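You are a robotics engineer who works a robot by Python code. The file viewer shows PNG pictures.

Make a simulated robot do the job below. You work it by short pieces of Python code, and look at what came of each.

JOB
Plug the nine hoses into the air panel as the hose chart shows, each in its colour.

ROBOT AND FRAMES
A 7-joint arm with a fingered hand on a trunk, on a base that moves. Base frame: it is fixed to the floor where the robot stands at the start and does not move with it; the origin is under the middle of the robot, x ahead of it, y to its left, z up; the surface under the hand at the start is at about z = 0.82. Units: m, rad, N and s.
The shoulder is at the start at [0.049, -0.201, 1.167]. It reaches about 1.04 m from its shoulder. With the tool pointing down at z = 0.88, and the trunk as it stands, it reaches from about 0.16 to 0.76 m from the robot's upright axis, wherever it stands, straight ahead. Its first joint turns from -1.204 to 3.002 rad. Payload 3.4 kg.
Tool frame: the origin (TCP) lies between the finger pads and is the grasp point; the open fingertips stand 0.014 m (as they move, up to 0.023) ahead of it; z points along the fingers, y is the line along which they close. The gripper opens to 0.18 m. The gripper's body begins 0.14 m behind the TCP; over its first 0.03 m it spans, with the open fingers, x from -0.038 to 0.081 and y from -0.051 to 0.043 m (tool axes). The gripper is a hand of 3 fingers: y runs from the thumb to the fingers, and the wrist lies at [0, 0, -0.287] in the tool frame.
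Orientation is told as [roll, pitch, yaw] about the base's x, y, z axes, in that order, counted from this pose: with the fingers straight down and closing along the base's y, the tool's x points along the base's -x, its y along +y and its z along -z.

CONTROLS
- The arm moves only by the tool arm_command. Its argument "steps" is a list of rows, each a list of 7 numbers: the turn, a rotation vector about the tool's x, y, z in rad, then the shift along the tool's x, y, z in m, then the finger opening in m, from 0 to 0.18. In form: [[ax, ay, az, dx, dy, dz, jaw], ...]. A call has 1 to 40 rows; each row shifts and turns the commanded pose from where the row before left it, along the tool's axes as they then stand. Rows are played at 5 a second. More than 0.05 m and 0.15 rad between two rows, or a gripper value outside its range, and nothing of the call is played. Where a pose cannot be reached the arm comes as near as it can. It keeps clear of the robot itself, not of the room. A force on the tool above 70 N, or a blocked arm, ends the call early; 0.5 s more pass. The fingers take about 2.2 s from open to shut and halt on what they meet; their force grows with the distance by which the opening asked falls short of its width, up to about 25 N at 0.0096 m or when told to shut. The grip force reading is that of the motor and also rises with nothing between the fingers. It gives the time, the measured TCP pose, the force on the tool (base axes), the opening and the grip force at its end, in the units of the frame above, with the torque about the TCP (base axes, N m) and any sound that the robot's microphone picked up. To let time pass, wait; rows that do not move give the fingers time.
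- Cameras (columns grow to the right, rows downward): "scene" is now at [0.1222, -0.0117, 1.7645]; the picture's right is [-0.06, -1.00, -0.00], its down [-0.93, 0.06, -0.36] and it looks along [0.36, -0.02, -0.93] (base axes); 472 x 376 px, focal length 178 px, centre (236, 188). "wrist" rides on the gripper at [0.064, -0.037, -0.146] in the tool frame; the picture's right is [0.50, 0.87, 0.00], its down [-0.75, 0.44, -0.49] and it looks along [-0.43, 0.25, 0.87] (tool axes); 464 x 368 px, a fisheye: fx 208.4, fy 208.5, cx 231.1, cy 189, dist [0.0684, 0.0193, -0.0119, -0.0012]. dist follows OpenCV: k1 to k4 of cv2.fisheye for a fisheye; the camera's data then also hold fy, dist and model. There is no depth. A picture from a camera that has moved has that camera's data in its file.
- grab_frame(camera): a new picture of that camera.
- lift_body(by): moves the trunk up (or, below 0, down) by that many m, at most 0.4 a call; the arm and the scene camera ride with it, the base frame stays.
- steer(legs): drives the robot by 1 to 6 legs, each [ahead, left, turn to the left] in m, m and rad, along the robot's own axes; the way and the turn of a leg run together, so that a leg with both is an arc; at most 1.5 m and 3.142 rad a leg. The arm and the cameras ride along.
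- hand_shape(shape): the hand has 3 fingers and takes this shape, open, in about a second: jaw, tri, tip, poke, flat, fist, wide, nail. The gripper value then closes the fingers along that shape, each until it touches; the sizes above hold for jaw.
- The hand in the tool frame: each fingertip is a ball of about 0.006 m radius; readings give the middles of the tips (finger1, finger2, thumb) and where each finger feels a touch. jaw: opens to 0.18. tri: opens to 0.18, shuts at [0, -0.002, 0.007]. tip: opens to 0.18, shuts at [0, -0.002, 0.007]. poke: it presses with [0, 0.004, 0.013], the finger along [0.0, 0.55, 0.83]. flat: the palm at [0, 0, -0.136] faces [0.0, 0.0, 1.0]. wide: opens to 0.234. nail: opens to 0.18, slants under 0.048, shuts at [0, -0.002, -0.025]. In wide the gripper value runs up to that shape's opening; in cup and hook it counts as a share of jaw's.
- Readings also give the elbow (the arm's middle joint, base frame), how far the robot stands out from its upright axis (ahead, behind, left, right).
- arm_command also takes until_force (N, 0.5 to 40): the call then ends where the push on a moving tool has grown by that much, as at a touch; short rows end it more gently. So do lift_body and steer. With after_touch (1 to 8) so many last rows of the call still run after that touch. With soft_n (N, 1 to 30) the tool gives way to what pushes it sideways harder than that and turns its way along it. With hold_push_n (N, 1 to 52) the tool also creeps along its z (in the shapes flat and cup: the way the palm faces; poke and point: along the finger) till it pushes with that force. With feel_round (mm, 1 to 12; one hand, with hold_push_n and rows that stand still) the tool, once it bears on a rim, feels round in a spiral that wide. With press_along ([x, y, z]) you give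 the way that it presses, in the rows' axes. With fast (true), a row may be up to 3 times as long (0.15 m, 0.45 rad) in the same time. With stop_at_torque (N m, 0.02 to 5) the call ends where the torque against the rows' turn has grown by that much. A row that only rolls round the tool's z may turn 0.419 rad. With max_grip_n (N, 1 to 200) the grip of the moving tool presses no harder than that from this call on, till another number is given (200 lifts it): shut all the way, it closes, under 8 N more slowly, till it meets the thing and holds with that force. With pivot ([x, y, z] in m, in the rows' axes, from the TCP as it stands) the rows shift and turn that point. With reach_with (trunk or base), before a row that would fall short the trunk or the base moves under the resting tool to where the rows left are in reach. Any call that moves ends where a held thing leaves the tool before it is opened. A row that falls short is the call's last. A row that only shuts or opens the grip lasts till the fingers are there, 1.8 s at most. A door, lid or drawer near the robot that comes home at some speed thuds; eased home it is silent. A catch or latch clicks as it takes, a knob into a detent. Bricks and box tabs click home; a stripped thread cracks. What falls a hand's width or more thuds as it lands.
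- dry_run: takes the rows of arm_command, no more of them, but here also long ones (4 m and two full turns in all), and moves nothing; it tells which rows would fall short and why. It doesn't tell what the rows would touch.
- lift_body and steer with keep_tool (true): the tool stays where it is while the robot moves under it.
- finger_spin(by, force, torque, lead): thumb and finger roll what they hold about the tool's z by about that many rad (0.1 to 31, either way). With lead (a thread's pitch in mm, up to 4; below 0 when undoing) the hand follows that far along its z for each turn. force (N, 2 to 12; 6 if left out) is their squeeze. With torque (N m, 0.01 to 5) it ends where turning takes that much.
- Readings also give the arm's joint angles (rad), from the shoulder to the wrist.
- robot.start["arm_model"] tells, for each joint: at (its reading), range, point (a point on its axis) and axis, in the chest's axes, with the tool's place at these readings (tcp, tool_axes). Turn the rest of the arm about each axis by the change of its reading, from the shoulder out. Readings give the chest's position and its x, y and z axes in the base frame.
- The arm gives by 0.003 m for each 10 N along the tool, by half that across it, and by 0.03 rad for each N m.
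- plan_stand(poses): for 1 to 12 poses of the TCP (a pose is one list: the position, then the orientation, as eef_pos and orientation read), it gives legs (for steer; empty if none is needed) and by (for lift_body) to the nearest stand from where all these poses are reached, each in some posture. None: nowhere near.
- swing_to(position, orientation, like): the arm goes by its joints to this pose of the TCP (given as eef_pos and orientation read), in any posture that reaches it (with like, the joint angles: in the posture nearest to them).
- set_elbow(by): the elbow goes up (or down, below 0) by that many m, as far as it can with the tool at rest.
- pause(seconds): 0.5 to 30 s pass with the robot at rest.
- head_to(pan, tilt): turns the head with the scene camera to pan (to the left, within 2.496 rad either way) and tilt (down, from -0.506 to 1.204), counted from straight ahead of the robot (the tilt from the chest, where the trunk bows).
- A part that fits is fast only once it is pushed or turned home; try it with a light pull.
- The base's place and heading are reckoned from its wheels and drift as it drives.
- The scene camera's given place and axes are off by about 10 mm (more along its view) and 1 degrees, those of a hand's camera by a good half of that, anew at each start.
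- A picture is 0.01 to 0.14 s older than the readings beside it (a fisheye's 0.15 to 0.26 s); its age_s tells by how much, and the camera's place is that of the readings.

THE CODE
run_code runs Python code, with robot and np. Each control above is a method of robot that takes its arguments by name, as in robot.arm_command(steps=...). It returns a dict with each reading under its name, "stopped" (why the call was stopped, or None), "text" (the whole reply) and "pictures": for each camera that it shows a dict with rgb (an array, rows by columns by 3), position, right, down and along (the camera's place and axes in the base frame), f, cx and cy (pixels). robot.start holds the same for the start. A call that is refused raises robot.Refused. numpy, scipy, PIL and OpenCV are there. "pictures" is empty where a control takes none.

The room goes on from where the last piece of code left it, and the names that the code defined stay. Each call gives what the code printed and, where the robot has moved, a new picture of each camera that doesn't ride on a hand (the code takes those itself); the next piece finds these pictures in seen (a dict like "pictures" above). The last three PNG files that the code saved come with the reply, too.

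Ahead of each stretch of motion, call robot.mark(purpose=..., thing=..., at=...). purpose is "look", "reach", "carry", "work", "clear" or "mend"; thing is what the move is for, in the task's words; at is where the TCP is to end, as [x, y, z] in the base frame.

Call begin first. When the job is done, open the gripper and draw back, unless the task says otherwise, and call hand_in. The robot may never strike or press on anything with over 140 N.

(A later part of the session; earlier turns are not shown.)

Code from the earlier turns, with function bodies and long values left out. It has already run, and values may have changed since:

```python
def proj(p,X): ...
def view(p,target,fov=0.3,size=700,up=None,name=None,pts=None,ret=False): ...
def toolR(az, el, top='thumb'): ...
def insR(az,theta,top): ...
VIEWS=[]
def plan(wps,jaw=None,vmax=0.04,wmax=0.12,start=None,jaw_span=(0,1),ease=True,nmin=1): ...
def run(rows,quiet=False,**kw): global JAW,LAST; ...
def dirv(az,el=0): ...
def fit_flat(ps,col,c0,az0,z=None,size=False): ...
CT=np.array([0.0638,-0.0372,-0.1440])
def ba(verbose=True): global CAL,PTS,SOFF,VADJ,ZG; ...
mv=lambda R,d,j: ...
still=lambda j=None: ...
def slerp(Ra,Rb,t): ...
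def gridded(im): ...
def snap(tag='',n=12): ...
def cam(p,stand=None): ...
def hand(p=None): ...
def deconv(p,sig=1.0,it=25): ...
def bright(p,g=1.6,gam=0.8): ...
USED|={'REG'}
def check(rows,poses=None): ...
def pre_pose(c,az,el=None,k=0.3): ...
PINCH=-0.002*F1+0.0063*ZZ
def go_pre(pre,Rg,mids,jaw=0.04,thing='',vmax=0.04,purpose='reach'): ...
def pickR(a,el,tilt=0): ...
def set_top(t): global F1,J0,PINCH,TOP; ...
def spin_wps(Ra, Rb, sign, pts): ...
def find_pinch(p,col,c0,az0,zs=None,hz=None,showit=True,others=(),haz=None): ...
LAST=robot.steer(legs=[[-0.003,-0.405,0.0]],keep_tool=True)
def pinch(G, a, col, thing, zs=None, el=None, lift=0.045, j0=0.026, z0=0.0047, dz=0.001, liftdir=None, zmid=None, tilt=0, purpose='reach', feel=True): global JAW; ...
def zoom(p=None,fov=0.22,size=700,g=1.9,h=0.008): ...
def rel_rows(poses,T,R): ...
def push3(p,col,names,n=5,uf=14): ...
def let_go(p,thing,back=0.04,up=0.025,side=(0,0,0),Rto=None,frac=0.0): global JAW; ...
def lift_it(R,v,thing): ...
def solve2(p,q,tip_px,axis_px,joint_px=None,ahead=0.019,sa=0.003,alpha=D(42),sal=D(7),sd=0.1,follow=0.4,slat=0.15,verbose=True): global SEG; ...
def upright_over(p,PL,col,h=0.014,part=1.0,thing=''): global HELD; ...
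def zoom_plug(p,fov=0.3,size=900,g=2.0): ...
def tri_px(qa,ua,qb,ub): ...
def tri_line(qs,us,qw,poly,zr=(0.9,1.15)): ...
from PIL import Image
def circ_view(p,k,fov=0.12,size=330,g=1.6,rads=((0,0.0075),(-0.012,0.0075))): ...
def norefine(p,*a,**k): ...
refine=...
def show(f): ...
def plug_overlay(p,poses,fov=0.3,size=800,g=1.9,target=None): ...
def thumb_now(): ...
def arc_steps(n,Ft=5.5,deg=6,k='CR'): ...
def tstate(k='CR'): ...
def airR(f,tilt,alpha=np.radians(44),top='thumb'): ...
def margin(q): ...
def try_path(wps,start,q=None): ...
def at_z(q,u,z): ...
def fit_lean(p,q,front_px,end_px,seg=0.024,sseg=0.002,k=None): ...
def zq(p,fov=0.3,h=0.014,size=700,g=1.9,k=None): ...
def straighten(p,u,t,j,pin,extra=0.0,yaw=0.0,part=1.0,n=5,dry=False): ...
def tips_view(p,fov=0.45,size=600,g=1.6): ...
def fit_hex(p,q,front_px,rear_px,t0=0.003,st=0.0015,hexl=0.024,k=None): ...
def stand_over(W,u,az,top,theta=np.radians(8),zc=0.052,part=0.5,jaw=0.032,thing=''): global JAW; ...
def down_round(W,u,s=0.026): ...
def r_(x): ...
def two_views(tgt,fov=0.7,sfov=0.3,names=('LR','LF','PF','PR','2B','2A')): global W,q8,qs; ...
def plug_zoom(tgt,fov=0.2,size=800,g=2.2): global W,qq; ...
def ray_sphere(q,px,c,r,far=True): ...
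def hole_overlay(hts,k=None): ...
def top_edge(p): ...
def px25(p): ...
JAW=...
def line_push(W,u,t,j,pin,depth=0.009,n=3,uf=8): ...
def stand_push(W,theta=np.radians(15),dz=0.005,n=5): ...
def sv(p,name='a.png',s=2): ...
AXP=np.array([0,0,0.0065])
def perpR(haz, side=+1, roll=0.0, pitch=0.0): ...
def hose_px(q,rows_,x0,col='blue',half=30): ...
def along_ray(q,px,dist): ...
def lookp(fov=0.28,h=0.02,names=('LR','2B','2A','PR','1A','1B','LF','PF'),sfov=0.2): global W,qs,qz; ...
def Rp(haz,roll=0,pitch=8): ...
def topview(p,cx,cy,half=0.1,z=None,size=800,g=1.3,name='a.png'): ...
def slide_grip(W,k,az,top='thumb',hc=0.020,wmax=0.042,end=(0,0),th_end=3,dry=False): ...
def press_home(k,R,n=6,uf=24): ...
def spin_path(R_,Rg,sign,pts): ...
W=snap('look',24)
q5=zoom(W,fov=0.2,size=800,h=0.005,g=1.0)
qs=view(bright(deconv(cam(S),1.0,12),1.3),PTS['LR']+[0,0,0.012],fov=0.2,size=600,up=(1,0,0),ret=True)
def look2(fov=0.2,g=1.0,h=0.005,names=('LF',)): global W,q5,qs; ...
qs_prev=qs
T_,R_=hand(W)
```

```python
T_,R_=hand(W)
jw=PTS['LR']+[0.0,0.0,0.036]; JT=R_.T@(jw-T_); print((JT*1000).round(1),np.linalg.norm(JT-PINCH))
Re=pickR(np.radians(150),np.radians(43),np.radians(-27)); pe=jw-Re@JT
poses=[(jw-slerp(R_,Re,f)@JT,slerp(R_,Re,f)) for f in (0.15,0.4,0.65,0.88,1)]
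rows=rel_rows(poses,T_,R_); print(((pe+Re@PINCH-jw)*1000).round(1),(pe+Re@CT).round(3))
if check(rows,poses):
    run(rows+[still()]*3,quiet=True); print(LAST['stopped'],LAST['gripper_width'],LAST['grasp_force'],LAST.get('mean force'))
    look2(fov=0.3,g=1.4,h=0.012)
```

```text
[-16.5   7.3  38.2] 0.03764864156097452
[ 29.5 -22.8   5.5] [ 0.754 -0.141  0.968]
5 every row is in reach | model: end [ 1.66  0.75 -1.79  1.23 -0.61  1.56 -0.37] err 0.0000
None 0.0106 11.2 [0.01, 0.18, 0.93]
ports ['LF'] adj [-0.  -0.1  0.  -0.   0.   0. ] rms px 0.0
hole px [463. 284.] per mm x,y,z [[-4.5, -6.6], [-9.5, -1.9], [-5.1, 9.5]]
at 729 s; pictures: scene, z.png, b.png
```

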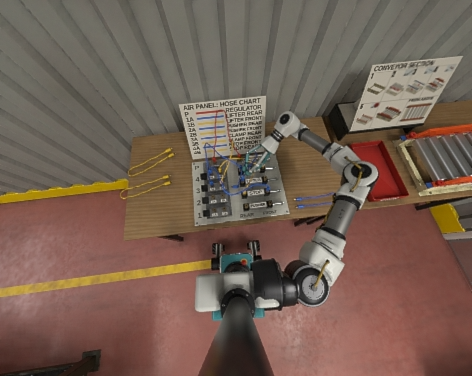

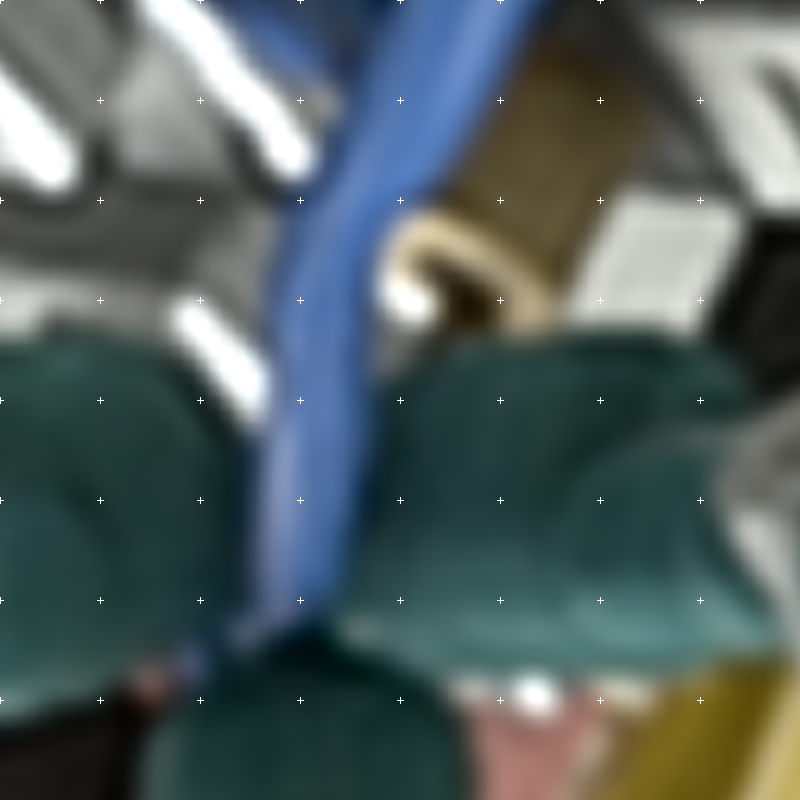

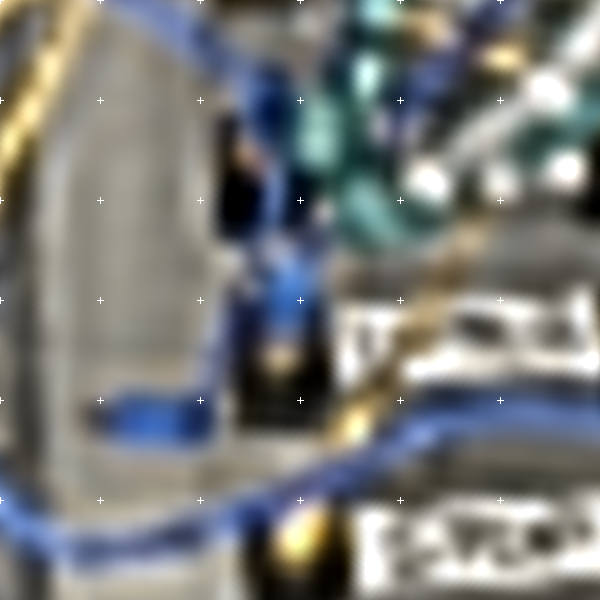

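```python
qs_prev=qs; T_,R_=hand(W)
run([mv(R_,[0,0,0.004],JAW),mv(R_,[0.0008,-0.0005,0.004],JAW),mv(R_,[0.0014,-0.0009,0.002],JAW)]+[still()]*4,quiet=True); print(LAST['stopped'],LAST['gripper_width'],LAST['grasp_force'],LAST.get('mean force'))
look2(fov=0.2,g=1.4,h=0.004)
Image.fromarray(np.hstack([gridded(np.asarray(x['rgb']).astype(np.uint8)) for x in (qs_prev,qs)])).save('b.png')
```

```text
None 0.0105 11.6 [-0.75, -0.18, 0.37]
ports ['LF'] adj [-0.2 -0.   0.3 -0.   0.3  0. ] rms px 0.02
hole px [430. 345.] per mm x,y,z [[-6.3, -10.1], [-14.0, -2.6], [-7.4, 13.6]]
at 731 s; pictures: scene, z.png, b.png
```

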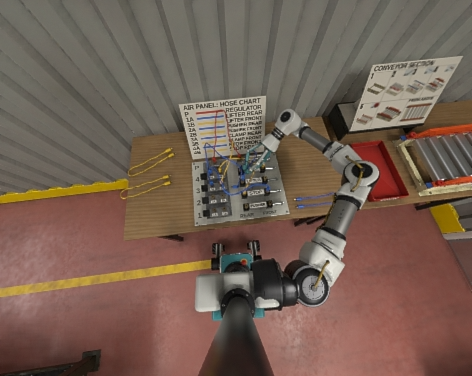

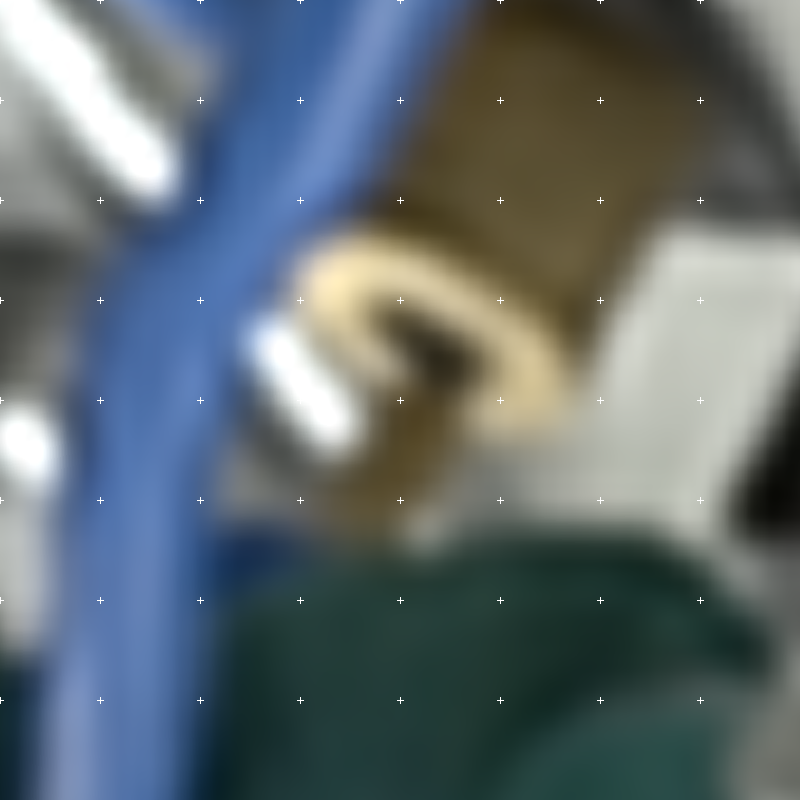

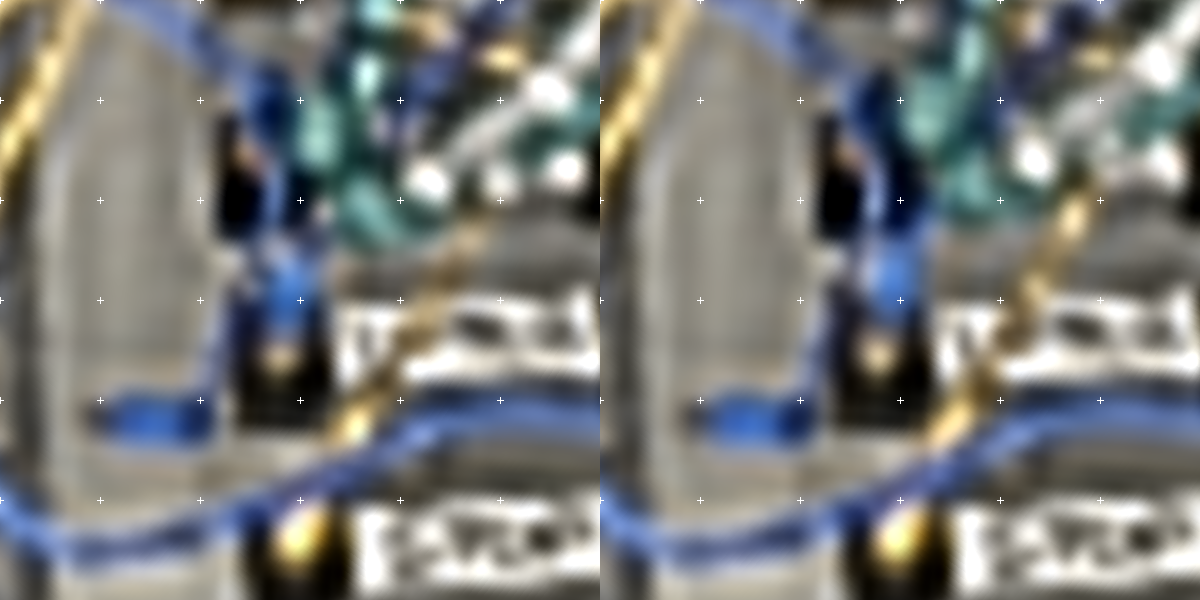

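```python
q5_prev=q5; qs_prev=qs; T_,R_=hand(W)
run([mv(R_,[-0.0005,0.0023,0.0003],JAW),still(),mv(R_,[0,0,-0.002],JAW),mv(R_,[0,0,-0.0025],JAW),mv(R_,[0,0,-0.002],JAW)]+[still()]*4,quiet=True); print(LAST['stopped'],LAST['gripper_width'],LAST['grasp_force'],LAST.get('mean force'))
look2(fov=0.2,g=1.4,h=0.004)
Image.fromarray(np.hstack([gridded(np.asarray(x['rgb']).astype(np.uint8)) for x in (qs_prev,qs)])).save('b.png')
```

```text
None 0.0105 11.3 [-0.52, -0.26, 0.39]
ports ['LF'] adj [-0.2  0.1  0.4  0.1  0.4 -0.1] rms px 0.03
hole px [431. 344.] per mm x,y,z [[-6.5, -10.0], [-14.3, -2.9], [-7.6, 14.1]]
at 732 s; pictures: scene, z.png, b.png
```

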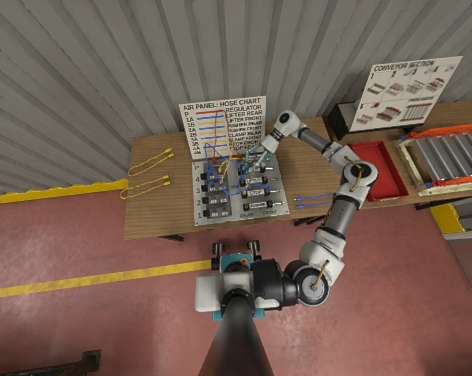

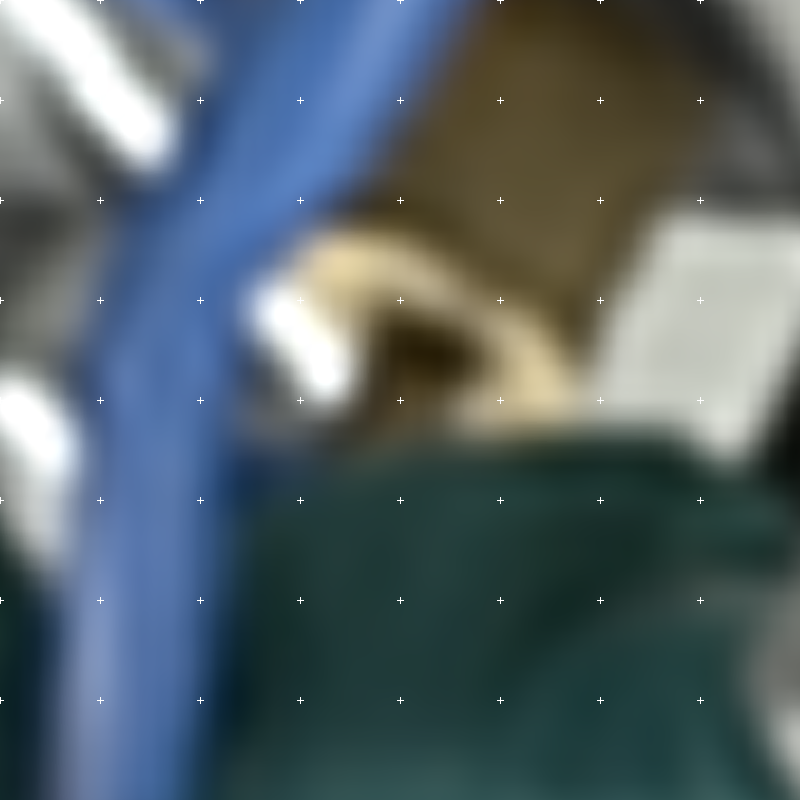

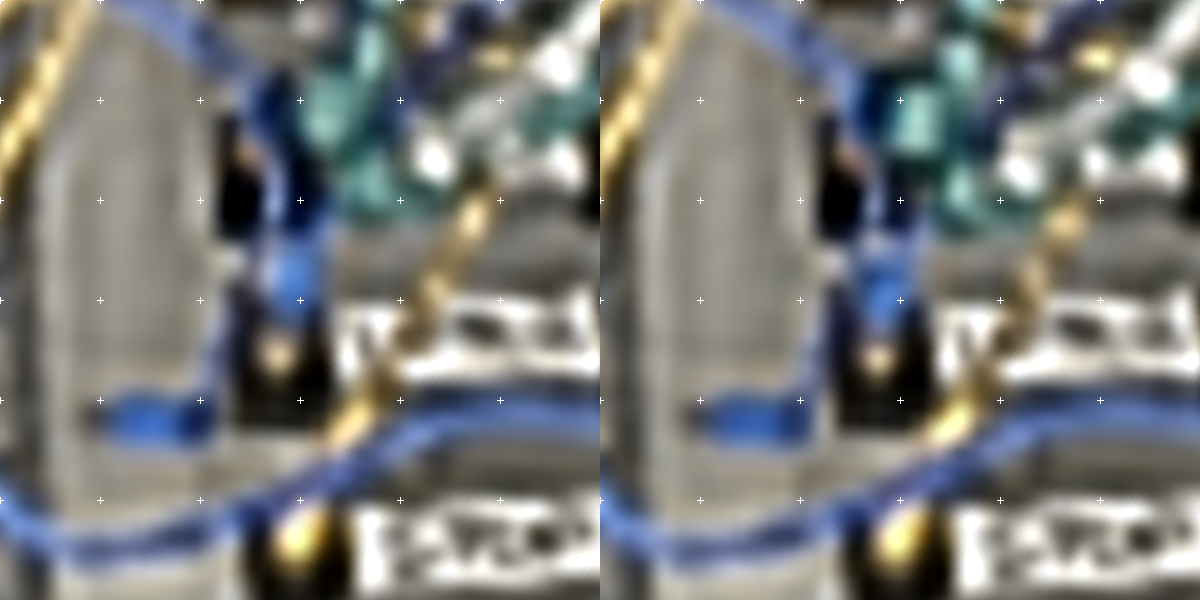

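```python
q5_prev=q5; qs_prev=qs; T_,R_=hand(W)
run([mv(R_,[0.0002,-0.0002,-0.003],JAW)]*4+[still()]*6,quiet=True); print(LAST['stopped'],LAST['gripper_width'],LAST['grasp_force'],LAST.get('mean force'),LAST['fingertips'])
look2(fov=0.35,g=1.4,h=0.02)
Image.fromarray(np.hstack([gridded(np.asarray(x['rgb']).astype(np.uint8)) for x in (qs_prev,qs)])).save('b.png')
T_,R_=hand(W); print(((T_+R_@PINCH-PTS['LR'])*1000).round(1))
```

```text
None 0.0106 11.2 [-0.46, 0.09, 1.6] [[0.0068, 0.0025, 0.0054], [-0.0054, 0.0045, 0.0068], [-0.0002, -0.0103, 0.0057]]
ports ['LF'] adj [-0.1  0.5  0.3  0.2  0.3 -0.3] rms px 0.03
hole px [491. 229.] per mm x,y,z [[-4.0, -5.4], [-8.1, -1.8], [-4.4, 8.3]]
[ 31.5 -22.5  33.1]
at 735 s; pictures: scene, z.png, b.png
```

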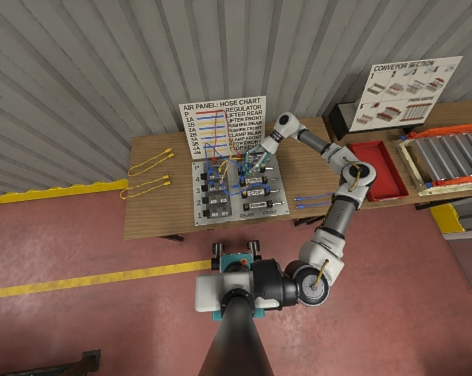

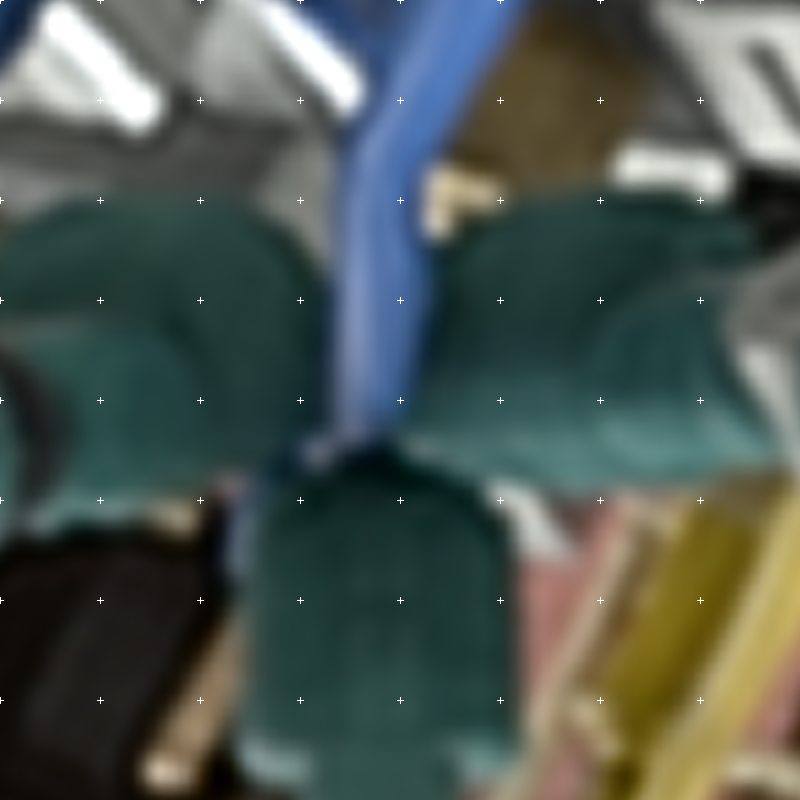

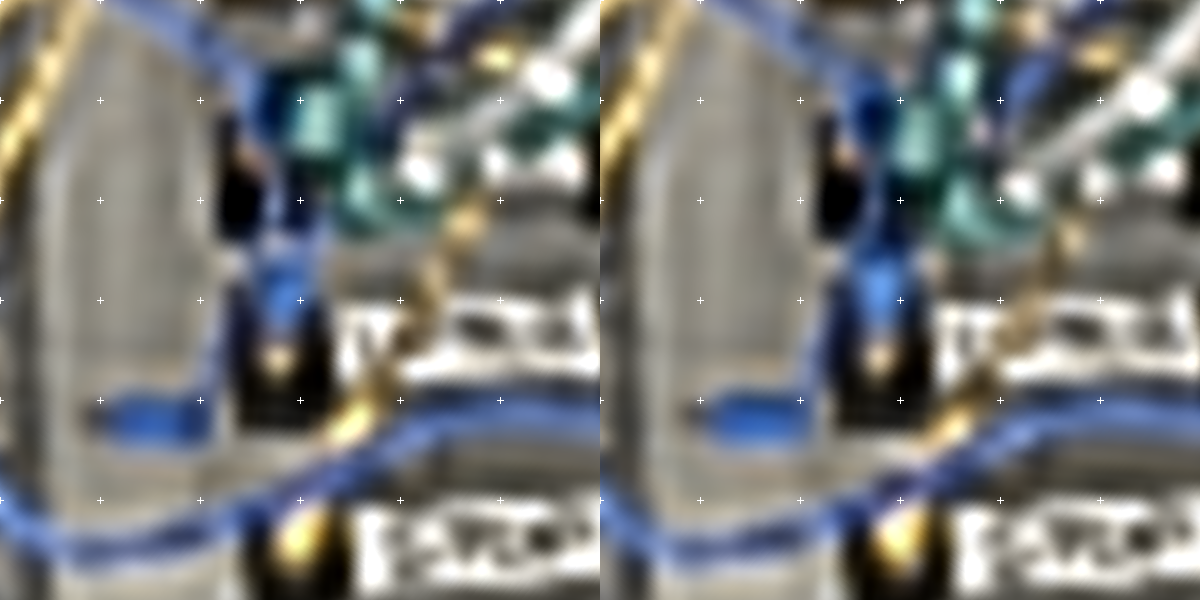

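```python
Wf=[v for v in VIEWS if v.get('tag')=='look'][-3]
Tf,Rf=hand(Wf); JT=Rf.T@(PTS['LR']+[0.001,-0.0024,0.0415]-Tf); print((JT*1000).round(1))
T_,R_=hand(W); j_now=T_+R_@JT; print('free joint now',((j_now-PTS['LR'])*1000).round(1))
Re=pickR(np.radians(150),np.radians(60),np.radians(-6)); jw=PTS['LR']+[0.0005,0,0.0325]
poses=[]
for f,g in zip((0.1,0.28,0.5,0.72,0.9,1),(0.3,0.6,0.85,1,1,1)):
    Rn=slerp(R_,Re,f); poses.append((j_now+(jw-j_now)*g-Rn@JT,Rn))
rows=rel_rows(poses,T_,R_)
if check(rows,poses):
    run(rows+[still()]*4,quiet=True); print(LAST['stopped'],LAST['gripper_width'],LAST['grasp_force'],LAST.get('mean force'))
    qs_prev=qs; look2(fov=0.4,g=1.4,h=0.02)
    Image.fromarray(np.hstack([gridded(np.asarray(x['rgb']).astype(np.uint8)) for x in (qs_prev,qs)])).save('b.png')
    sv(bright(cam(W),1.2),'a.png')
    T_,R_=hand(W); print(((T_+R_@PINCH-PTS['LR'])*1000).round(1))
```

```text
[-13.3   8.5  40. ]
free joint now [ 1.5 -0.9 23.9]
6 every row is in reach | model: end [ 1.87  0.65 -1.85  1.34 -0.87  1.57  0.07] err 0.0000
None 0.0106 10.8 [-0.32, -0.2, 0.14]
ports ['LF'] adj [-0.5 -0.6  0.5 -0.4  0.7  0.3] rms px 0.06
hole px [415. 266.] per mm x,y,z [[-4.0, -5.1], [-7.3, 2.1], [-0.7, 6.4]]
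[ 28.  -17.2  52.5]
at 737 s; pictures: scene, z.png, b.png, a.png
```

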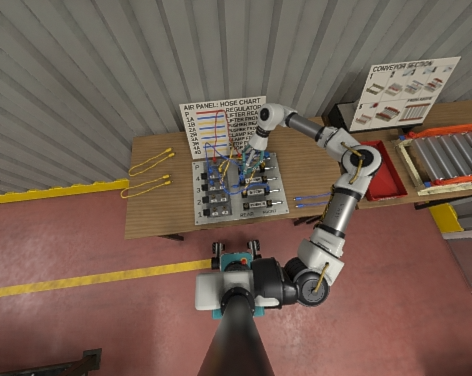

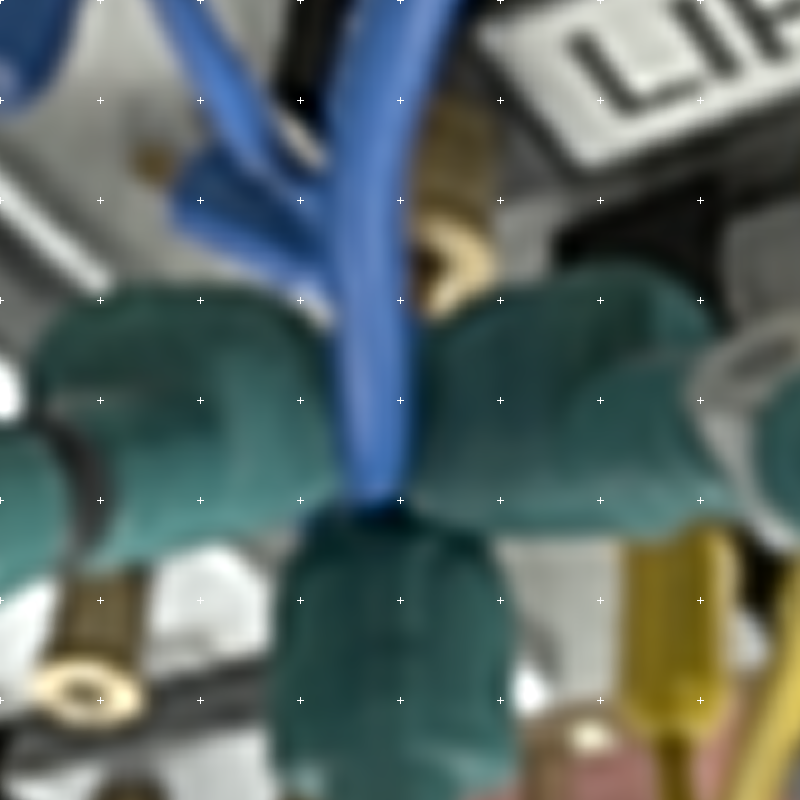

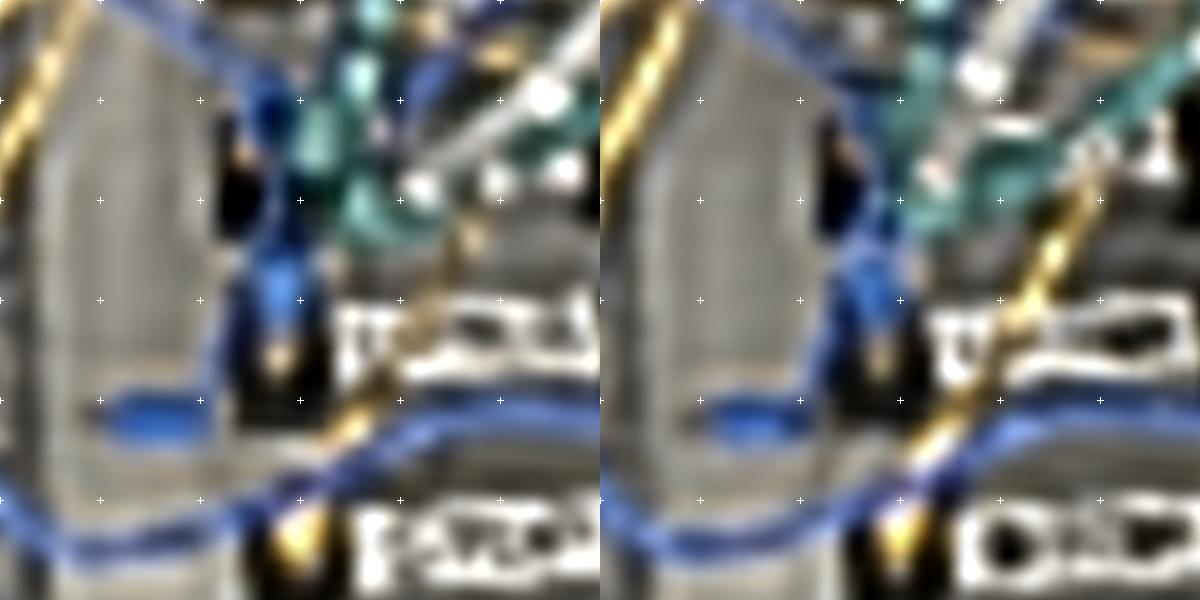

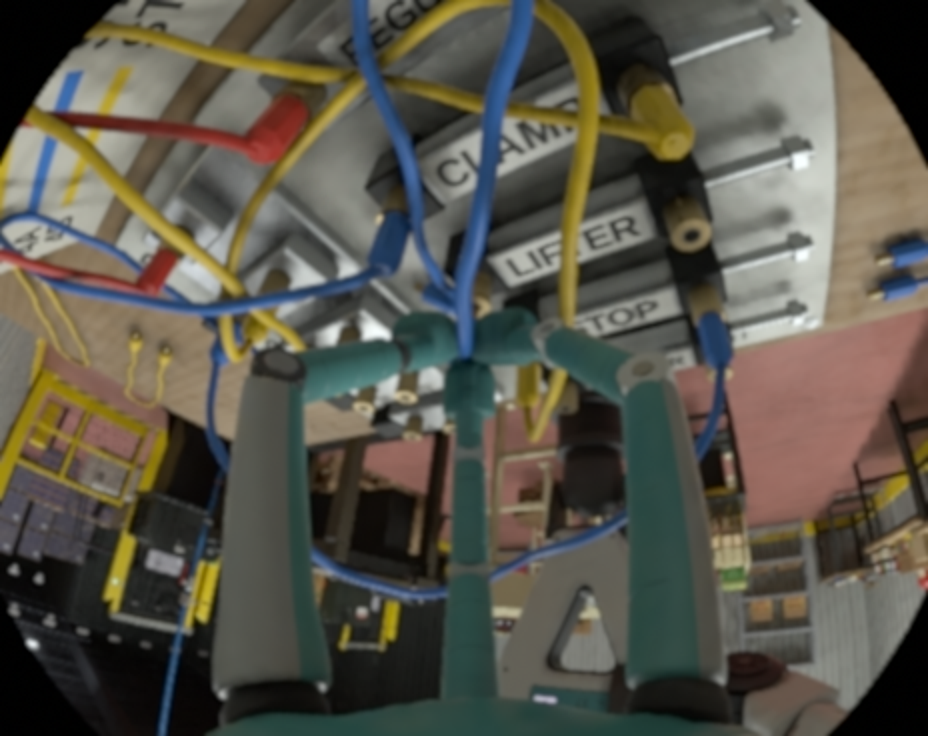

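```python
def quick_grip(W,k,Rv,end=(0,0),hc=0.024,wmax=0.046,go=True):
    T,R=hand(W); P=PTS[k]; c0=T+R@AXP-P
    fr=[0.03,0.28,0.56,0.84,1,1]; fx=[0.0,0.25,0.68,0.98,1.03,1]; fz=[-0.02,0.0,0.15,0.5,0.9,1]
    ws=[0.018,0.034,wmax,wmax,0.034,0.018]
    poses=[]
    for f,x,z in zip(fr,fx,fz):
        Rn=slerp(R,Rv,f); c=np.array([c0[0]+(end[0]-c0[0])*x,c0[1]+(end[1]-c0[1])*x,c0[2]+(hc-c0[2])*z])
        poses.append((P+c-Rn@AXP,Rn))
    rows=rel_rows(poses,T,R)
    for r,w in zip(rows,ws): r[6]=float(w)
    rows.append(mv(Rv,[0,0,-0.0004],0.005))
    big=max(np.linalg.norm(r[:3]) for r in rows)>0.149
    print([round(float(np.linalg.norm(r[:3])),3) for r in rows])
    if big or not check(rows) or not go: return None
    robot.mark(purpose='work',thing='hose plug into '+k,at=[float(v) for v in poses[-1][0]-[0,0,0.009]])
    run(rows+[still(0.005)],quiet=True)
    print(LAST['stopped'],LAST['contact_force'],LAST['gripper_width'],LAST['grasp_force'],LAST['fingertips'],LAST.get('heard'))
    return poses
Rv=toolR(np.radians(152),np.radians(87),'f2')
poses=quick_grip(W,'LR',Rv,end=(-0.001,0.001))
if poses and LAST['stopped'] is None and 0.009<LAST['gripper_width']<0.019 and LAST['grasp_force']>10:
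    run([mv(Rv,[0.001,-0.001,-0.001],JAW)],quiet=True)
    press_home('LR',Rv,n=9)
W=snap('LR gripped',12); refine(W,['LF','PR','2B','2A'])
q5=zoom(W,fov=0.45,size=800,h=0.016); sv(bright(cam(W),1.2),'a.png')
T_,R_=hand(W); print('axis-port',((T_+R_@AXP-PTS['LR'])*1000).round(1), 'LR' in USED)
```

```text
[0.014, 0.12, 0.135, 0.135, 0.077, 0.0, 0.0]
7 every row is in reach
None [0.0, -0.4, -0.7] 0.0055 0.2 [[0.0049, 0.0016, 0.0062], [-0.0051, 0.0022, 0.0061], [0.0004, -0.0054, 0.0059]] None
ports ['LF', 'PR'] adj [ 0.7  0.1  0.4  0.2 -0.  -0. ] rms px 0.08
hole px [399. 335.] per mm x,y,z [[-4.0, -7.1], [-7.8, 3.7], [0.1, 3.8]]
axis-port [-1.5  1.5 23.1] False
at 739 s; pictures: scene, z.png, a.png
```

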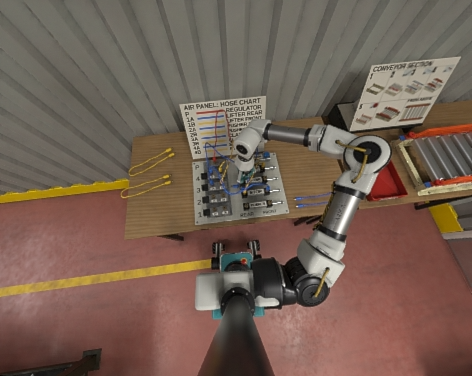

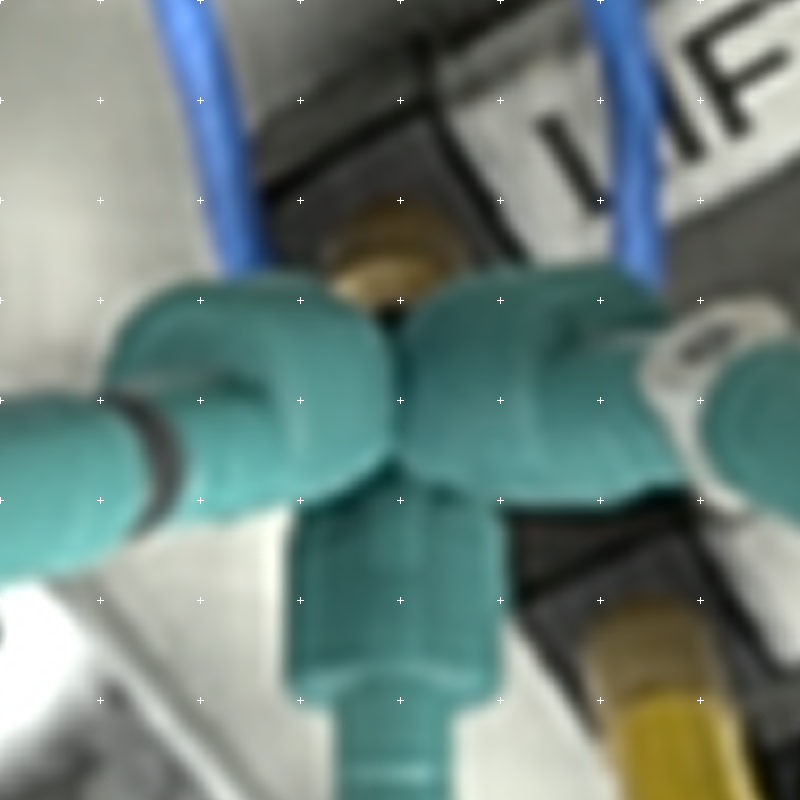

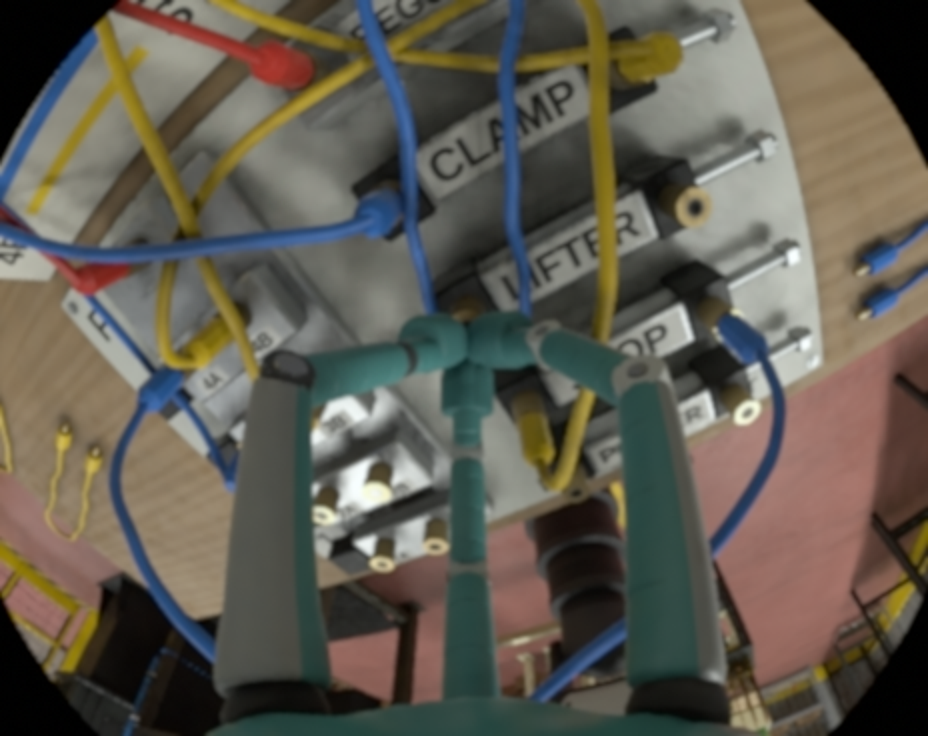

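```python
set_top('thumb')
T_,R_=hand(W)
Rg=insR(np.radians(-12),np.radians(0),'thumb')
pre=np.array([0.59,-0.035,0.985])
wps=spin_wps(R_,Rg,-1,[(*(T_+[0,0,0.05]),0.02),(0.594,-0.024,0.98,0.25),(0.592,-0.03,0.99,0.65),(*pre,1.0)])
rows,poses=plan(wps,start=(T_,R_),vmax=0.025,wmax=0.145,jaw=0.026,jaw_span=(0.6,1))
print(len(rows))
if check(rows,poses):
    robot.mark(purpose='mend',thing='blue plug that tipped out of LIFTER REAR',at=[float(v) for v in pre])
    run(rows+[still(0.026)]*2,quiet=True); print(LAST['stopped'],LAST['joint angles'])
    two_views(np.array([0.575,-0.035,0.86]),fov=0.7,sfov=0.35,names=('LR','LF','PR','2B'))
```

```text
roll -2.37
21
21 every row is in reach | model: end [ 2.02  0.65 -1.71  1.75 -1.29  1.59 -1.85] err 0.0000
None [2.11, 0.616, -1.861, 1.758, -1.229, 1.489, -1.861]
ports ['LR', 'PR', '2B'] adj [-0.4  0.1  0.2  0.1  0.4 -0.3] rms px 0.08
at 744 s; pictures: scene, z.png, b.png
```

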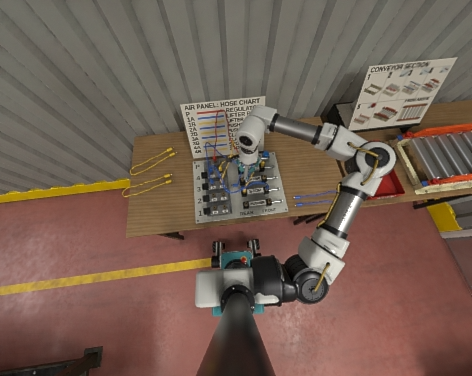

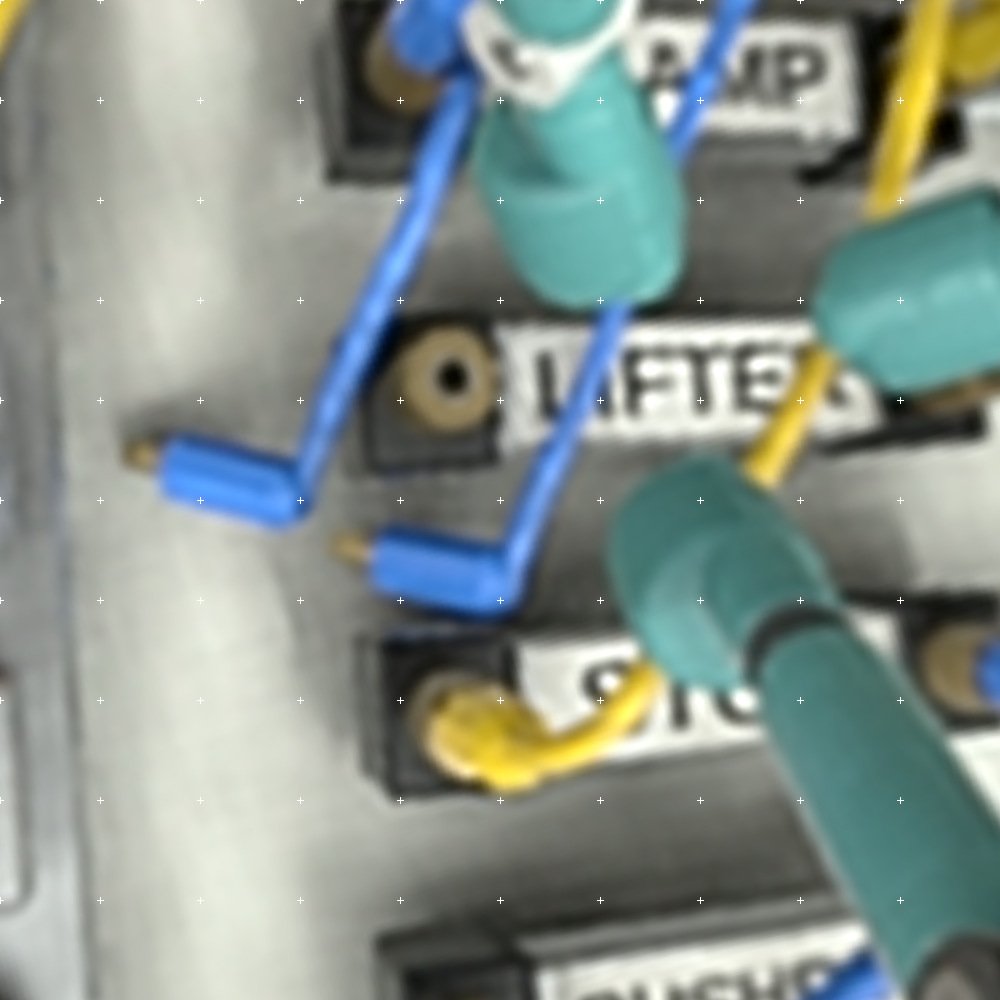

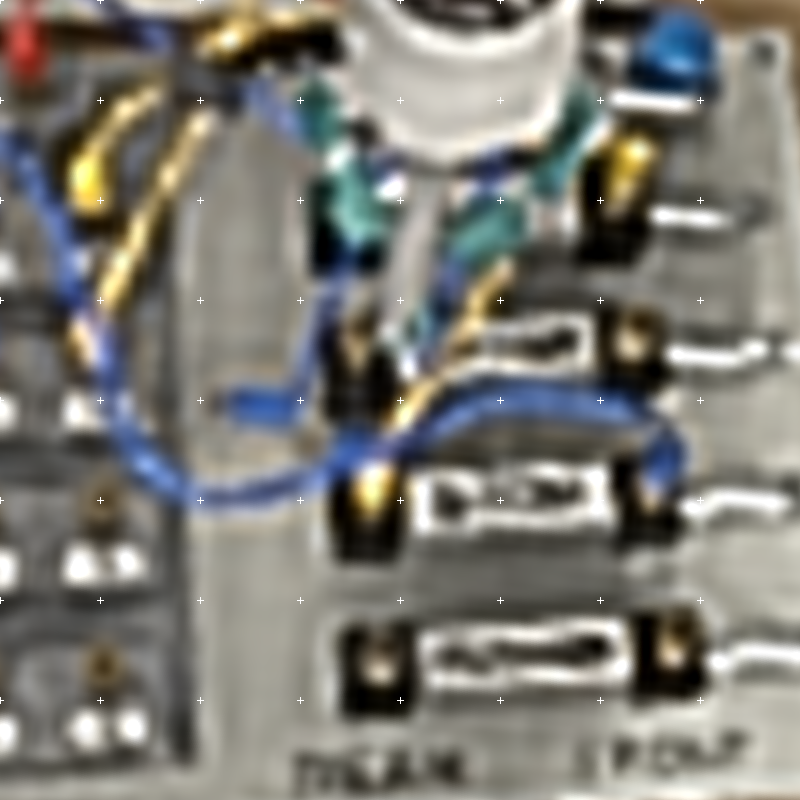

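```python
set_top('thumb')
c0=np.array([0.455,-0.315,0.8277]); az0=np.radians(93)
pre,Rg=pre_pose(c0,az0,k=0.25); print(pre.round(4))
W=go_pre(pre,Rg,[(0.575,-0.13,1.0,0.25),(0.52,-0.26,0.97,0.65)],jaw=0.04,thing='blue hose for PUSHER REAR',vmax=0.035)
print(LAST['joint angles'])
G,a=find_pinch(W,'b',c0,az0,others=())
topview(W,0.47,-0.33,0.07,name='z.png')
```

```text
[ 0.4723 -0.341   0.8738]
14 every row is in reach | model: end [ 1.47  1.69 -1.66  1.71 -0.91  1.36 -1.78] err 0.0000
None [0.4727, -0.3404, 0.8723] None
[1.894, 1.712, -2.005, 1.74, -0.965, 1.403, -1.717]
plug [ 0.456  -0.3148  0.8277] az 95 hose az 93 pinch [ 0.4578 -0.3458  0.8262] cost 12.0
at 748 s; pictures: scene, a.png, z.png
```

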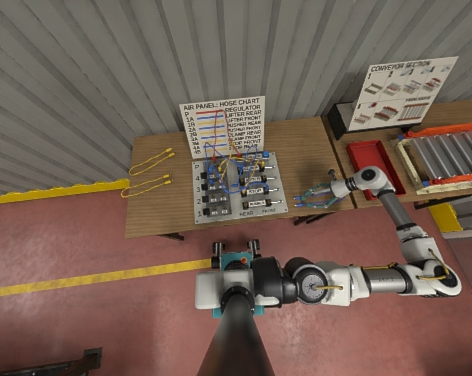

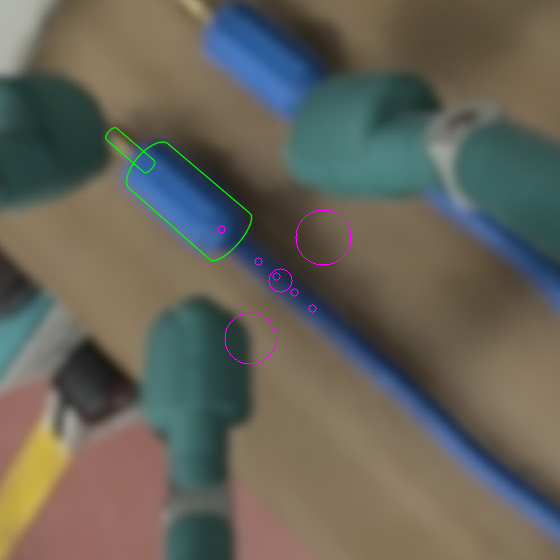

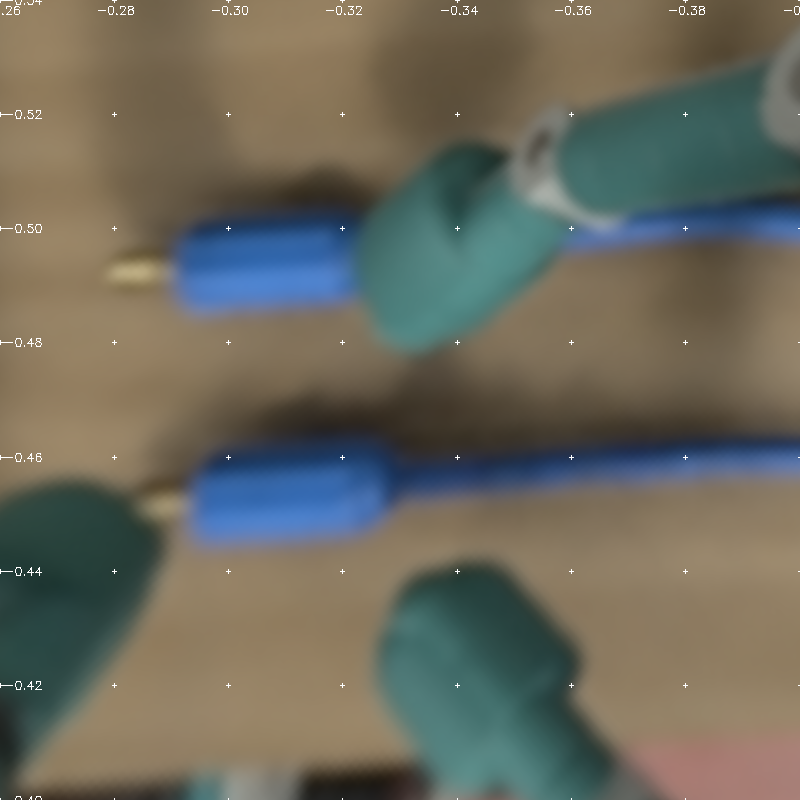

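```python
Jb=G+dirv(a)*0.0195; G2=Jb-dirv(a)*0.0245; print(Jb.round(4),G2.round(4))
ok=pinch(G2,a,'b','blue hose for PUSHER REAR',lift=0.002); print(ok)
W=snap('pinched',16); T_,R_=hand(W)
q=view(bright(deconv(cam(W),1.0,12),1.6),T_+R_@np.array([0,-0.012,0.018]),fov=0.5,size=800,ret=True)
Image.fromarray(gridded(np.asarray(q['rgb']).astype(np.uint8))).save('z.png')
try: print(fit_flat([cam(W)],'b',np.array([0.456,-0.3148,0.8277]),a))
except Exception as ex: print(ex)
print(T_.round(4))
```

```text
[ 0.4567 -0.3263  0.8262] [ 0.4581 -0.3508  0.8262]
8 every row is in reach
None touch [0.3, -1.15, 4.75] z 0.8377 0.8369
None w 0.0128 grip 25.2 F [0.1, 1.2, 2.9] [[0.0058, 0.0007, 0.0051], [-0.0069, 0.002, 0.0046], [0.0004, -0.0051, 0.0044]] 751.6
None w 0.0127 grip 25.0 [[0.0058, 0.0007, 0.0051], [-0.0069, 0.002, 0.0046], [-0.0005, -0.0057, 0.0033]] [1.836, 1.726, -2.044, 1.723, -0.97, 1.356, -1.801]
True
(array([ 0.45647867, -0.31063678,  1.72184386]), np.float64(4.549757122993469))
[ 0.4574 -0.3516  0.8361]
at 753 s; pictures: scene, a.png, z.png
```

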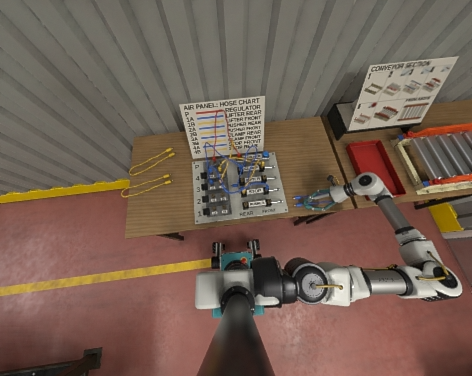

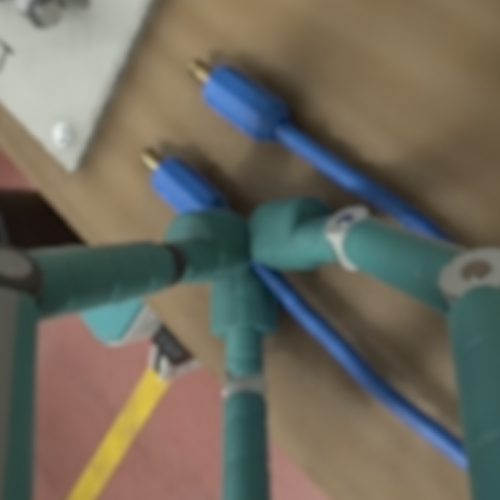

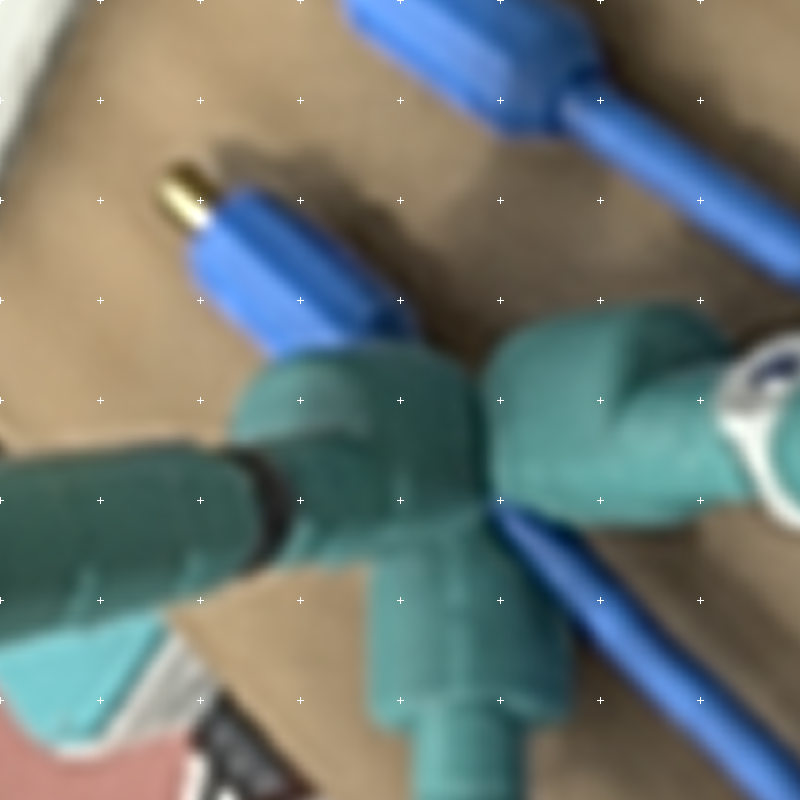

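```python
jw=np.array([0.458,-0.322,0.8282]); JT=R_.T@(jw-T_); print((JT*1000).round(1))
Re=insR(a-np.pi,np.radians(50),'thumb')
n=12; poses=[]
for i in range(1,n+1):
    f=i/n; f=f+0.07*np.sin(2*np.pi*f)*-1*0.5
    Rn=slerp(R_,Re,f); poses.append((jw+[0,0,0.003*min(1,3*f)]-Rn@JT,Rn))
rows=rel_rows(poses,T_,R_); print([round(float(np.linalg.norm(r[:3])),3) for r in rows])
if max(np.linalg.norm(r[:3]) for r in rows)<0.15 and check(rows,poses):
    robot.mark(purpose='work',thing='blue hose: slide the pinch down to its plug',at=[float(v) for v in poses[-1][0]-[0,0,0.014]])
    run(rows+[still()]*3,quiet=True); print(LAST['stopped'],LAST['gripper_width'],LAST['grasp_force'],LAST.get('mean force'),LAST['fingertips'],LAST['joint angles'])
    W=snap('stood',16); T_,R_=hand(W)
    q=view(bright(deconv(cam(W),1.0,12),1.6),jw+[0,0,0.01],fov=0.5,size=800,ret=True)
    Image.fromarray(gridded(np.asarray(q['rgb']).astype(np.uint8))).save('z.png'); print('joint px',proj(q,jw).round(),'pinch',(T_+R_@PINCH).round(4))
    sv(bright(cam(W),1.2),'a.png')
```

```text
[  2.4 -18.3  24.4]
[0.101, 0.108, 0.121, 0.135, 0.148, 0.155, 0.155, 0.148, 0.135, 0.121, 0.108, 0.101]
at 753 s; pictures: none, as the robot has not moved
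```

```python
n=13; poses=[]
for i in range(1,n+1):
    f=i/n; f=f-0.035*np.sin(2*np.pi*f)
    Rn=slerp(R_,Re,f); poses.append((jw+[0,0,0.003*min(1,3*f)]-Rn@JT,Rn))
rows=rel_rows(poses,T_,R_)
if max(np.linalg.norm(r[:3]) for r in rows)<0.15 and check(rows,poses):
    robot.mark(purpose='work',thing='blue hose: slide the pinch down to its plug',at=[float(v) for v in poses[-1][0]-[0,0,0.014]])
    run(rows+[still()]*3,quiet=True); print(LAST['stopped'],LAST['gripper_width'],LAST['grasp_force'],LAST.get('mean force'),LAST['fingertips'],LAST['joint angles'])
    W=snap('stood',16); T_,R_=hand(W)
    q=view(bright(deconv(cam(W),1.0,12),1.6),jw+[0,0,0.01],fov=0.5,size=800,ret=True)
    Image.fromarray(gridded(np.asarray(q['rgb']).astype(np.uint8))).save('z.png'); print('joint px',proj(q,jw).round(),'pinch',(T_+R_@PINCH).round(4))
    sv(bright(cam(W),1.2),'a.png')
```

```text
13 every row is in reach | model: end [ 1.93  0.77 -2.17  2.24 -1.85  1.99 -0.19] err 0.0020
None 0.0125 25.4 [-0.08, -0.13, -0.61] [[0.0058, 0.0007, 0.0051], [-0.0068, 0.0016, 0.0049], [0.0005, -0.0048, 0.0032]] [1.93, 0.737, -2.21, 2.229, -1.84, 1.958, -0.161]
joint px [348. 351.] pinch [ 0.4553 -0.3191  0.8572]
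at 757 s; pictures: scene, z.png, a.png
```

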